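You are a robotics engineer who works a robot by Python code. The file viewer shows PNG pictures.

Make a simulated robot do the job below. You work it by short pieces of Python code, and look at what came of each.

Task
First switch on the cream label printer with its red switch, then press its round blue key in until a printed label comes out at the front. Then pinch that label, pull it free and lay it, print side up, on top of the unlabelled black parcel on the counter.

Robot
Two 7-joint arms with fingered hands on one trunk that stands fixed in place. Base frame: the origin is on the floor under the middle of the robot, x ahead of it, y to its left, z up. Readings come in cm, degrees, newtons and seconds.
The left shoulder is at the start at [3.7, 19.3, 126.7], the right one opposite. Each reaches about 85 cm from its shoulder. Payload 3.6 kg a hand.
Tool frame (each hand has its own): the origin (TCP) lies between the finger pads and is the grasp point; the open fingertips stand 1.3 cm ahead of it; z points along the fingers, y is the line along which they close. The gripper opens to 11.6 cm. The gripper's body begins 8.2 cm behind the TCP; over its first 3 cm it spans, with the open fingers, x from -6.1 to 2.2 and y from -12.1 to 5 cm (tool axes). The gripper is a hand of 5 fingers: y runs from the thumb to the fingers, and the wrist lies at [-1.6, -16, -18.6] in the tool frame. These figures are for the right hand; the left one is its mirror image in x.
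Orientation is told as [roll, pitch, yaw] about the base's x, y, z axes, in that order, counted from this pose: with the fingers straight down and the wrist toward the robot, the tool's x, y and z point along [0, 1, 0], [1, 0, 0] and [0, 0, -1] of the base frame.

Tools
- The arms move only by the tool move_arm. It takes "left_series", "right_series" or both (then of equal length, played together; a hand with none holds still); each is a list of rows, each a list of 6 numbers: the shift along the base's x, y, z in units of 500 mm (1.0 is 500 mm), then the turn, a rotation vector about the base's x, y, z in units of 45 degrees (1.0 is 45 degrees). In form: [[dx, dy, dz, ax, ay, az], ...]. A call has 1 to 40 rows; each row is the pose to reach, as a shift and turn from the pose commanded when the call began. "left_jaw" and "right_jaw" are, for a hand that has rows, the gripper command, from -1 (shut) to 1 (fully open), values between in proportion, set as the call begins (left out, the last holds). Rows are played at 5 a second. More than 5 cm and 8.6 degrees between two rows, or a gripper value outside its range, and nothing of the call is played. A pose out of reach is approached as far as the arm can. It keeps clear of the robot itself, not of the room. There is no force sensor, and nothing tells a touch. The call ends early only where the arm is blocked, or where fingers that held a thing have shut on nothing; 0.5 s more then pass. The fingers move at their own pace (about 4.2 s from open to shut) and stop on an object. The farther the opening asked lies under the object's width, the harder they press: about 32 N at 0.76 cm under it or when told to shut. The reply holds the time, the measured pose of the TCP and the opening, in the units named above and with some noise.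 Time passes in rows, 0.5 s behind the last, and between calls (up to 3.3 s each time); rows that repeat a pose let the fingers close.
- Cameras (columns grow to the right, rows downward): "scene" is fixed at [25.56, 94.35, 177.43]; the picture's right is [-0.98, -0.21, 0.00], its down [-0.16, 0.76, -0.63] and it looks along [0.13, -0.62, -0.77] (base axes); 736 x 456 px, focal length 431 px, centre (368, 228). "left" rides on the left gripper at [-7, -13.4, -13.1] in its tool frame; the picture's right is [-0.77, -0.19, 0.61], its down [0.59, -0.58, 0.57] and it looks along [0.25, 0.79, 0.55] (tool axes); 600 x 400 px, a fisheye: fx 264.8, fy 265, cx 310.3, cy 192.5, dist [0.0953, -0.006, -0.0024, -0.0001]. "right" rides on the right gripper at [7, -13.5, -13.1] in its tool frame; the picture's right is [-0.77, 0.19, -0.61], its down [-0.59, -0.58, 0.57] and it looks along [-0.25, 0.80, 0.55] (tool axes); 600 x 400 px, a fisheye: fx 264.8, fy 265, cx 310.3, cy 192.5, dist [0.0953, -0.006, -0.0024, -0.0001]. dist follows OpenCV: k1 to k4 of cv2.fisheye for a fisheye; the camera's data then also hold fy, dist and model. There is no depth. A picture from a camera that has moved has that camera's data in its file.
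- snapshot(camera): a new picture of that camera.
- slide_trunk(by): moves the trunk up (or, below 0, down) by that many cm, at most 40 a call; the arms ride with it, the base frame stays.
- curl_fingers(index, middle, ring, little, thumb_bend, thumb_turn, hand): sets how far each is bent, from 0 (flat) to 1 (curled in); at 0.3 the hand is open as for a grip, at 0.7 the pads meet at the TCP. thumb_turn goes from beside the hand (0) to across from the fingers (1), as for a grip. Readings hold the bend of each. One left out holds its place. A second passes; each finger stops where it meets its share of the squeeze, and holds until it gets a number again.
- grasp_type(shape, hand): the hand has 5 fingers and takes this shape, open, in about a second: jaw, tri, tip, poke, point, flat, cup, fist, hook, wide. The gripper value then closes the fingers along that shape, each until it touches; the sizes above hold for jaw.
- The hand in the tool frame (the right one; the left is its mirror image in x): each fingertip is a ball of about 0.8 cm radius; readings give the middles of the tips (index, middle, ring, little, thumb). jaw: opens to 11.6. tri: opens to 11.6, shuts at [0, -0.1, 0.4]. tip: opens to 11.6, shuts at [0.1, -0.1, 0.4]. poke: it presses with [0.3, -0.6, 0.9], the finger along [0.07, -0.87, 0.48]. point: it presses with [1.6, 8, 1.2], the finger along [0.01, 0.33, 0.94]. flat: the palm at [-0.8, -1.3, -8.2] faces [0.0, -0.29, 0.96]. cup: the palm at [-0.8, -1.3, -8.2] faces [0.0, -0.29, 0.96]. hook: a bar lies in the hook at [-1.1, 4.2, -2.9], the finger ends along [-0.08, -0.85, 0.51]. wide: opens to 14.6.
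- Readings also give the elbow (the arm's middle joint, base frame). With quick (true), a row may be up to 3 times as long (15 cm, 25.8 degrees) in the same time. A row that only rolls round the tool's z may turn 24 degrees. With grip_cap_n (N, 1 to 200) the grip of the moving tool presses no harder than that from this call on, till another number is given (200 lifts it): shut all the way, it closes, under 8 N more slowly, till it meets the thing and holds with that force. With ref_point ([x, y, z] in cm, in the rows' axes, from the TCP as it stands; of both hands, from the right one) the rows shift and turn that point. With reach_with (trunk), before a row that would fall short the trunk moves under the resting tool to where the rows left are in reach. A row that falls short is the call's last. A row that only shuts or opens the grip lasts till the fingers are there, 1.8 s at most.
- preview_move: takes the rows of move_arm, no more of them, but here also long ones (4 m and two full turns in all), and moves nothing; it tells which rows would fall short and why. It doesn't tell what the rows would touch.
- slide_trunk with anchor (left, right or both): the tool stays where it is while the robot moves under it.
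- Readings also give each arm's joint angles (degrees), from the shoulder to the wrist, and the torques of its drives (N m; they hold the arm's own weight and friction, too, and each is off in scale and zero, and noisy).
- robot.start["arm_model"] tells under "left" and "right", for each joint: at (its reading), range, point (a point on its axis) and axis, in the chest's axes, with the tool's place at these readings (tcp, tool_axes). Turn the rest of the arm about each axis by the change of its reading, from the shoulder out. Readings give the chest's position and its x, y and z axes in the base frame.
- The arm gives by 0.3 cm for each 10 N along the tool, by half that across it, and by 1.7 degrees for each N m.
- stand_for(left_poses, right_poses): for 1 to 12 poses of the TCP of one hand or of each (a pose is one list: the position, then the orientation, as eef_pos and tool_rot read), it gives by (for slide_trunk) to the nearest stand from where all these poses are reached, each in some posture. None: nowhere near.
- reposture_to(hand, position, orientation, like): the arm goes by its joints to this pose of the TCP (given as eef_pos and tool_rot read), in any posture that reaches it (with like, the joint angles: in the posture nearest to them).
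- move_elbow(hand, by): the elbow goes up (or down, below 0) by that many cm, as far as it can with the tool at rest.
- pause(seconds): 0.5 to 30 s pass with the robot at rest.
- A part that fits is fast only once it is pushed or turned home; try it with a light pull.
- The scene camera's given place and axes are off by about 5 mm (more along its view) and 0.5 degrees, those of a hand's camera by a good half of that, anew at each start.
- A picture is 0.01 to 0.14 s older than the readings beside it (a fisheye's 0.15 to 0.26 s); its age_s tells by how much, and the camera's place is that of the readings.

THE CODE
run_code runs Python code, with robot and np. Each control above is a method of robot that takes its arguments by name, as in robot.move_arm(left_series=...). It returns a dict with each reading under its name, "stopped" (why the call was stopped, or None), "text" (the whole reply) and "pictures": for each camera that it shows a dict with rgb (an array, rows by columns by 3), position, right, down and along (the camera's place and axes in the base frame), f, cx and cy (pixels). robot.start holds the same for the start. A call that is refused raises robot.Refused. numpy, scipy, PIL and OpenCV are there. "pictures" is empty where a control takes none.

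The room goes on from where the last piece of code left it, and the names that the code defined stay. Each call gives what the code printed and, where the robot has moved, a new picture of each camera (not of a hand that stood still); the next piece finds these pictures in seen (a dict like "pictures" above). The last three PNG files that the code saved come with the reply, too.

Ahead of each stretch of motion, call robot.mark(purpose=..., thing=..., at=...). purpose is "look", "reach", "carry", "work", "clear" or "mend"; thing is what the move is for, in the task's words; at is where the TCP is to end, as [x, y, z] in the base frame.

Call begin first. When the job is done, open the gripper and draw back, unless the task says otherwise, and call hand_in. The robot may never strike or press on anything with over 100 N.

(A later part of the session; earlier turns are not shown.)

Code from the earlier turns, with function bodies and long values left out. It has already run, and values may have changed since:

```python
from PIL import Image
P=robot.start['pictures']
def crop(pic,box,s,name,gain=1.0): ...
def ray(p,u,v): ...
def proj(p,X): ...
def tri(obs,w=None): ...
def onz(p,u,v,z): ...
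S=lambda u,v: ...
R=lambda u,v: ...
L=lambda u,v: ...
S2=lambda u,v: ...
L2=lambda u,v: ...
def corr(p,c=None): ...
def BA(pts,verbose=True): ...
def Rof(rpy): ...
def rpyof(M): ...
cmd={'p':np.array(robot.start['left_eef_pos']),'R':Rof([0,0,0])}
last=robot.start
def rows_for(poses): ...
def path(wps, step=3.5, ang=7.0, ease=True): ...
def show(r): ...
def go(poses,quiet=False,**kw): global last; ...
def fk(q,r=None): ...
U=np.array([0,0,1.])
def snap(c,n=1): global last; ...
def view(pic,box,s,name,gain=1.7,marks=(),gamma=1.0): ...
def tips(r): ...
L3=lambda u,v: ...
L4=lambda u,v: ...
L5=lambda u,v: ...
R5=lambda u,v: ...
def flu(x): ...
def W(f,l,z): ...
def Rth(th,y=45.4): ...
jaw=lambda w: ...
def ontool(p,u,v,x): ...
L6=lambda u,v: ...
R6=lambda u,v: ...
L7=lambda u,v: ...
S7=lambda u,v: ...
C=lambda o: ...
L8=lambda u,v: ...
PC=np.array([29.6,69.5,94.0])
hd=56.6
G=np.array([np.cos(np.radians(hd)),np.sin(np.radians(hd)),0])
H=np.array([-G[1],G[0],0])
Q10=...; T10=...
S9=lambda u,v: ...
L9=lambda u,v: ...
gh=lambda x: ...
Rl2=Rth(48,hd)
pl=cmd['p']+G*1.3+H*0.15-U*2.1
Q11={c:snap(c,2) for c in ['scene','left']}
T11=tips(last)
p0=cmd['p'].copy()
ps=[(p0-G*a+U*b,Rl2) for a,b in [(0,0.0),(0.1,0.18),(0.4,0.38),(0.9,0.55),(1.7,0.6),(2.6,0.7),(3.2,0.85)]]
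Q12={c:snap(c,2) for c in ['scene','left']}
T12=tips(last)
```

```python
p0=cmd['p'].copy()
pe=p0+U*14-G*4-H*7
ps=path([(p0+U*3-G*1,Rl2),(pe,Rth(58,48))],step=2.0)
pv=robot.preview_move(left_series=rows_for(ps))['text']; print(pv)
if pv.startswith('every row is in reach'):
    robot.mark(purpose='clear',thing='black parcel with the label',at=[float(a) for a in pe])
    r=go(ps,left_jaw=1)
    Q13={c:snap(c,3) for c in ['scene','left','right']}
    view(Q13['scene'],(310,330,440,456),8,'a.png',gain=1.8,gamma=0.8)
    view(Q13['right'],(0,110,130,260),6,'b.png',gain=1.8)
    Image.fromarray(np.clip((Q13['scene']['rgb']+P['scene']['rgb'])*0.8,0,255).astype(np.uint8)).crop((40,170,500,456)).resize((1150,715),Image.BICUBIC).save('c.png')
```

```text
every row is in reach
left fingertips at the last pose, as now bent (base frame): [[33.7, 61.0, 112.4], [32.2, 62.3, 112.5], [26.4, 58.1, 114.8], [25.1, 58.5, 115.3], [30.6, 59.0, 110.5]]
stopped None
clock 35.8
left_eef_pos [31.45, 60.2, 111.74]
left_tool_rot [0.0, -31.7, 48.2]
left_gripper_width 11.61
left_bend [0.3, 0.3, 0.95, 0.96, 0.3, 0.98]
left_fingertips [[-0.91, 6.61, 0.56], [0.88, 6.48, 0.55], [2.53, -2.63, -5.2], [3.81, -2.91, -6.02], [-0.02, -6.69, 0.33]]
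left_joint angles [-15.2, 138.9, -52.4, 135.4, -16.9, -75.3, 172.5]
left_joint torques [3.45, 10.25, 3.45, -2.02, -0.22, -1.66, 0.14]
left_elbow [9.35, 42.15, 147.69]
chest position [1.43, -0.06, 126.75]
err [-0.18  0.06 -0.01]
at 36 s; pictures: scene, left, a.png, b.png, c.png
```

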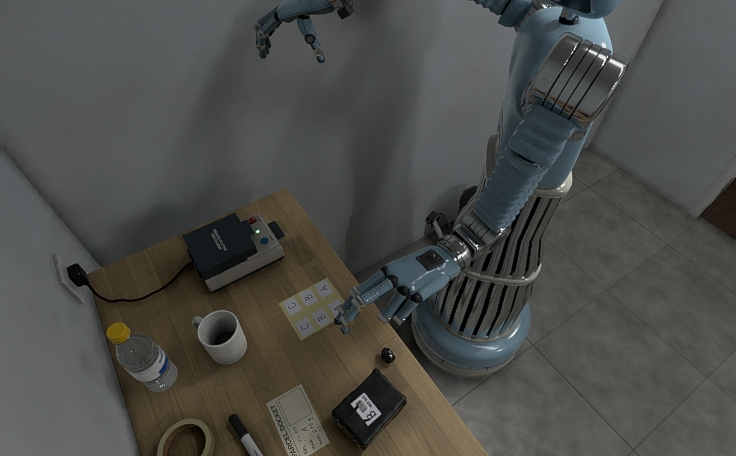

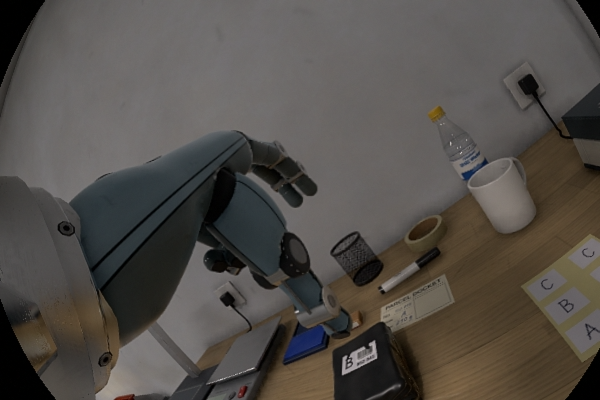

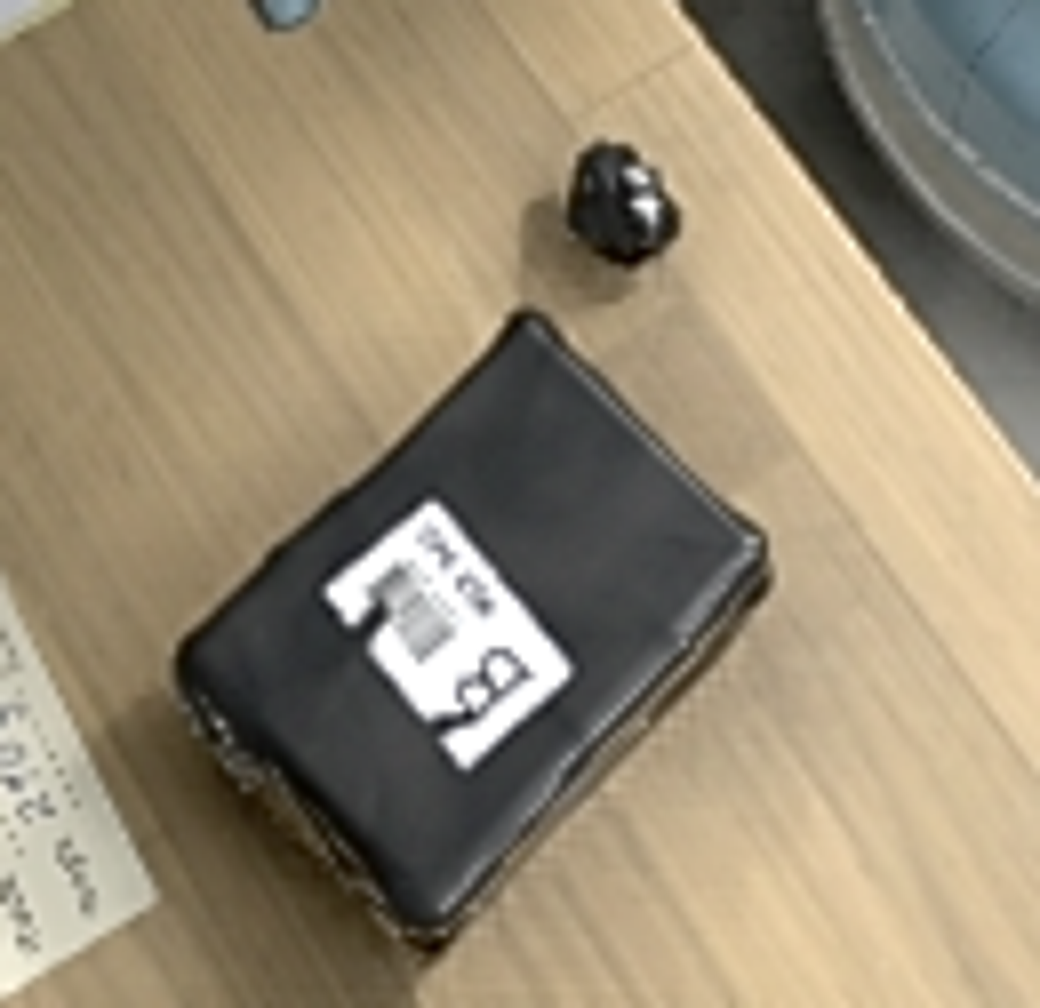

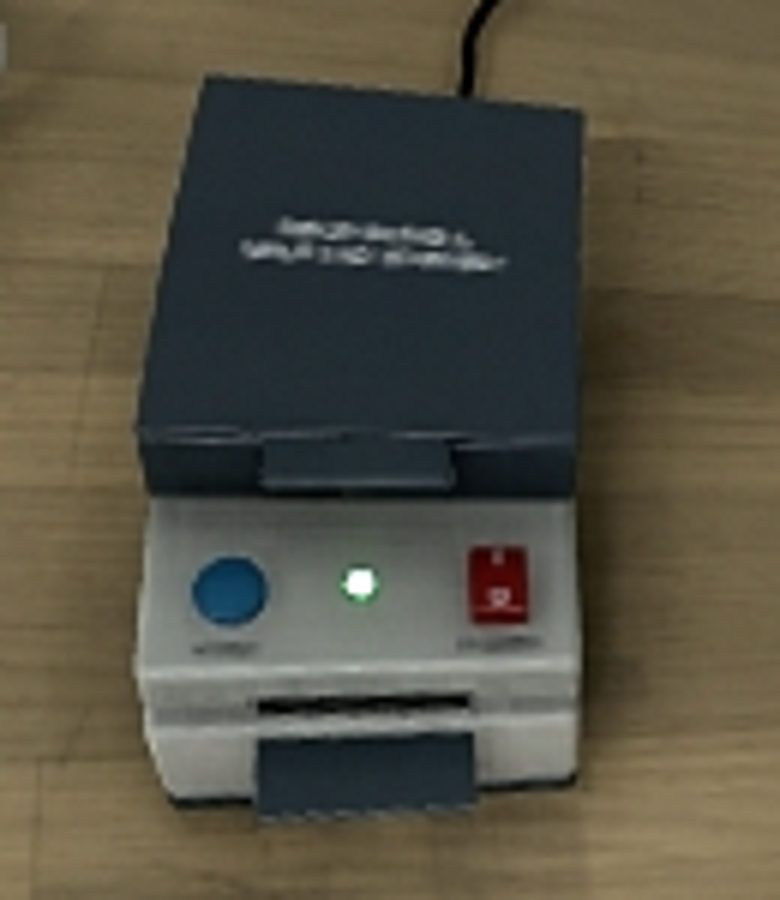

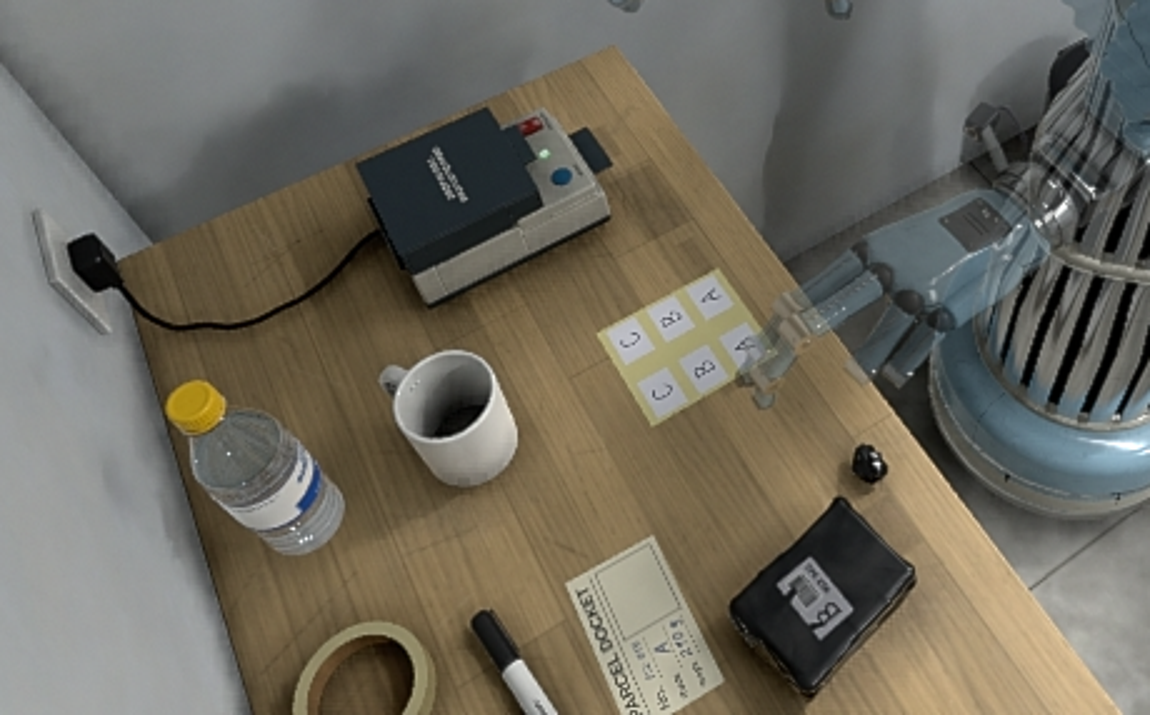

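Request:
hand_in()

```text
Handed in.
```

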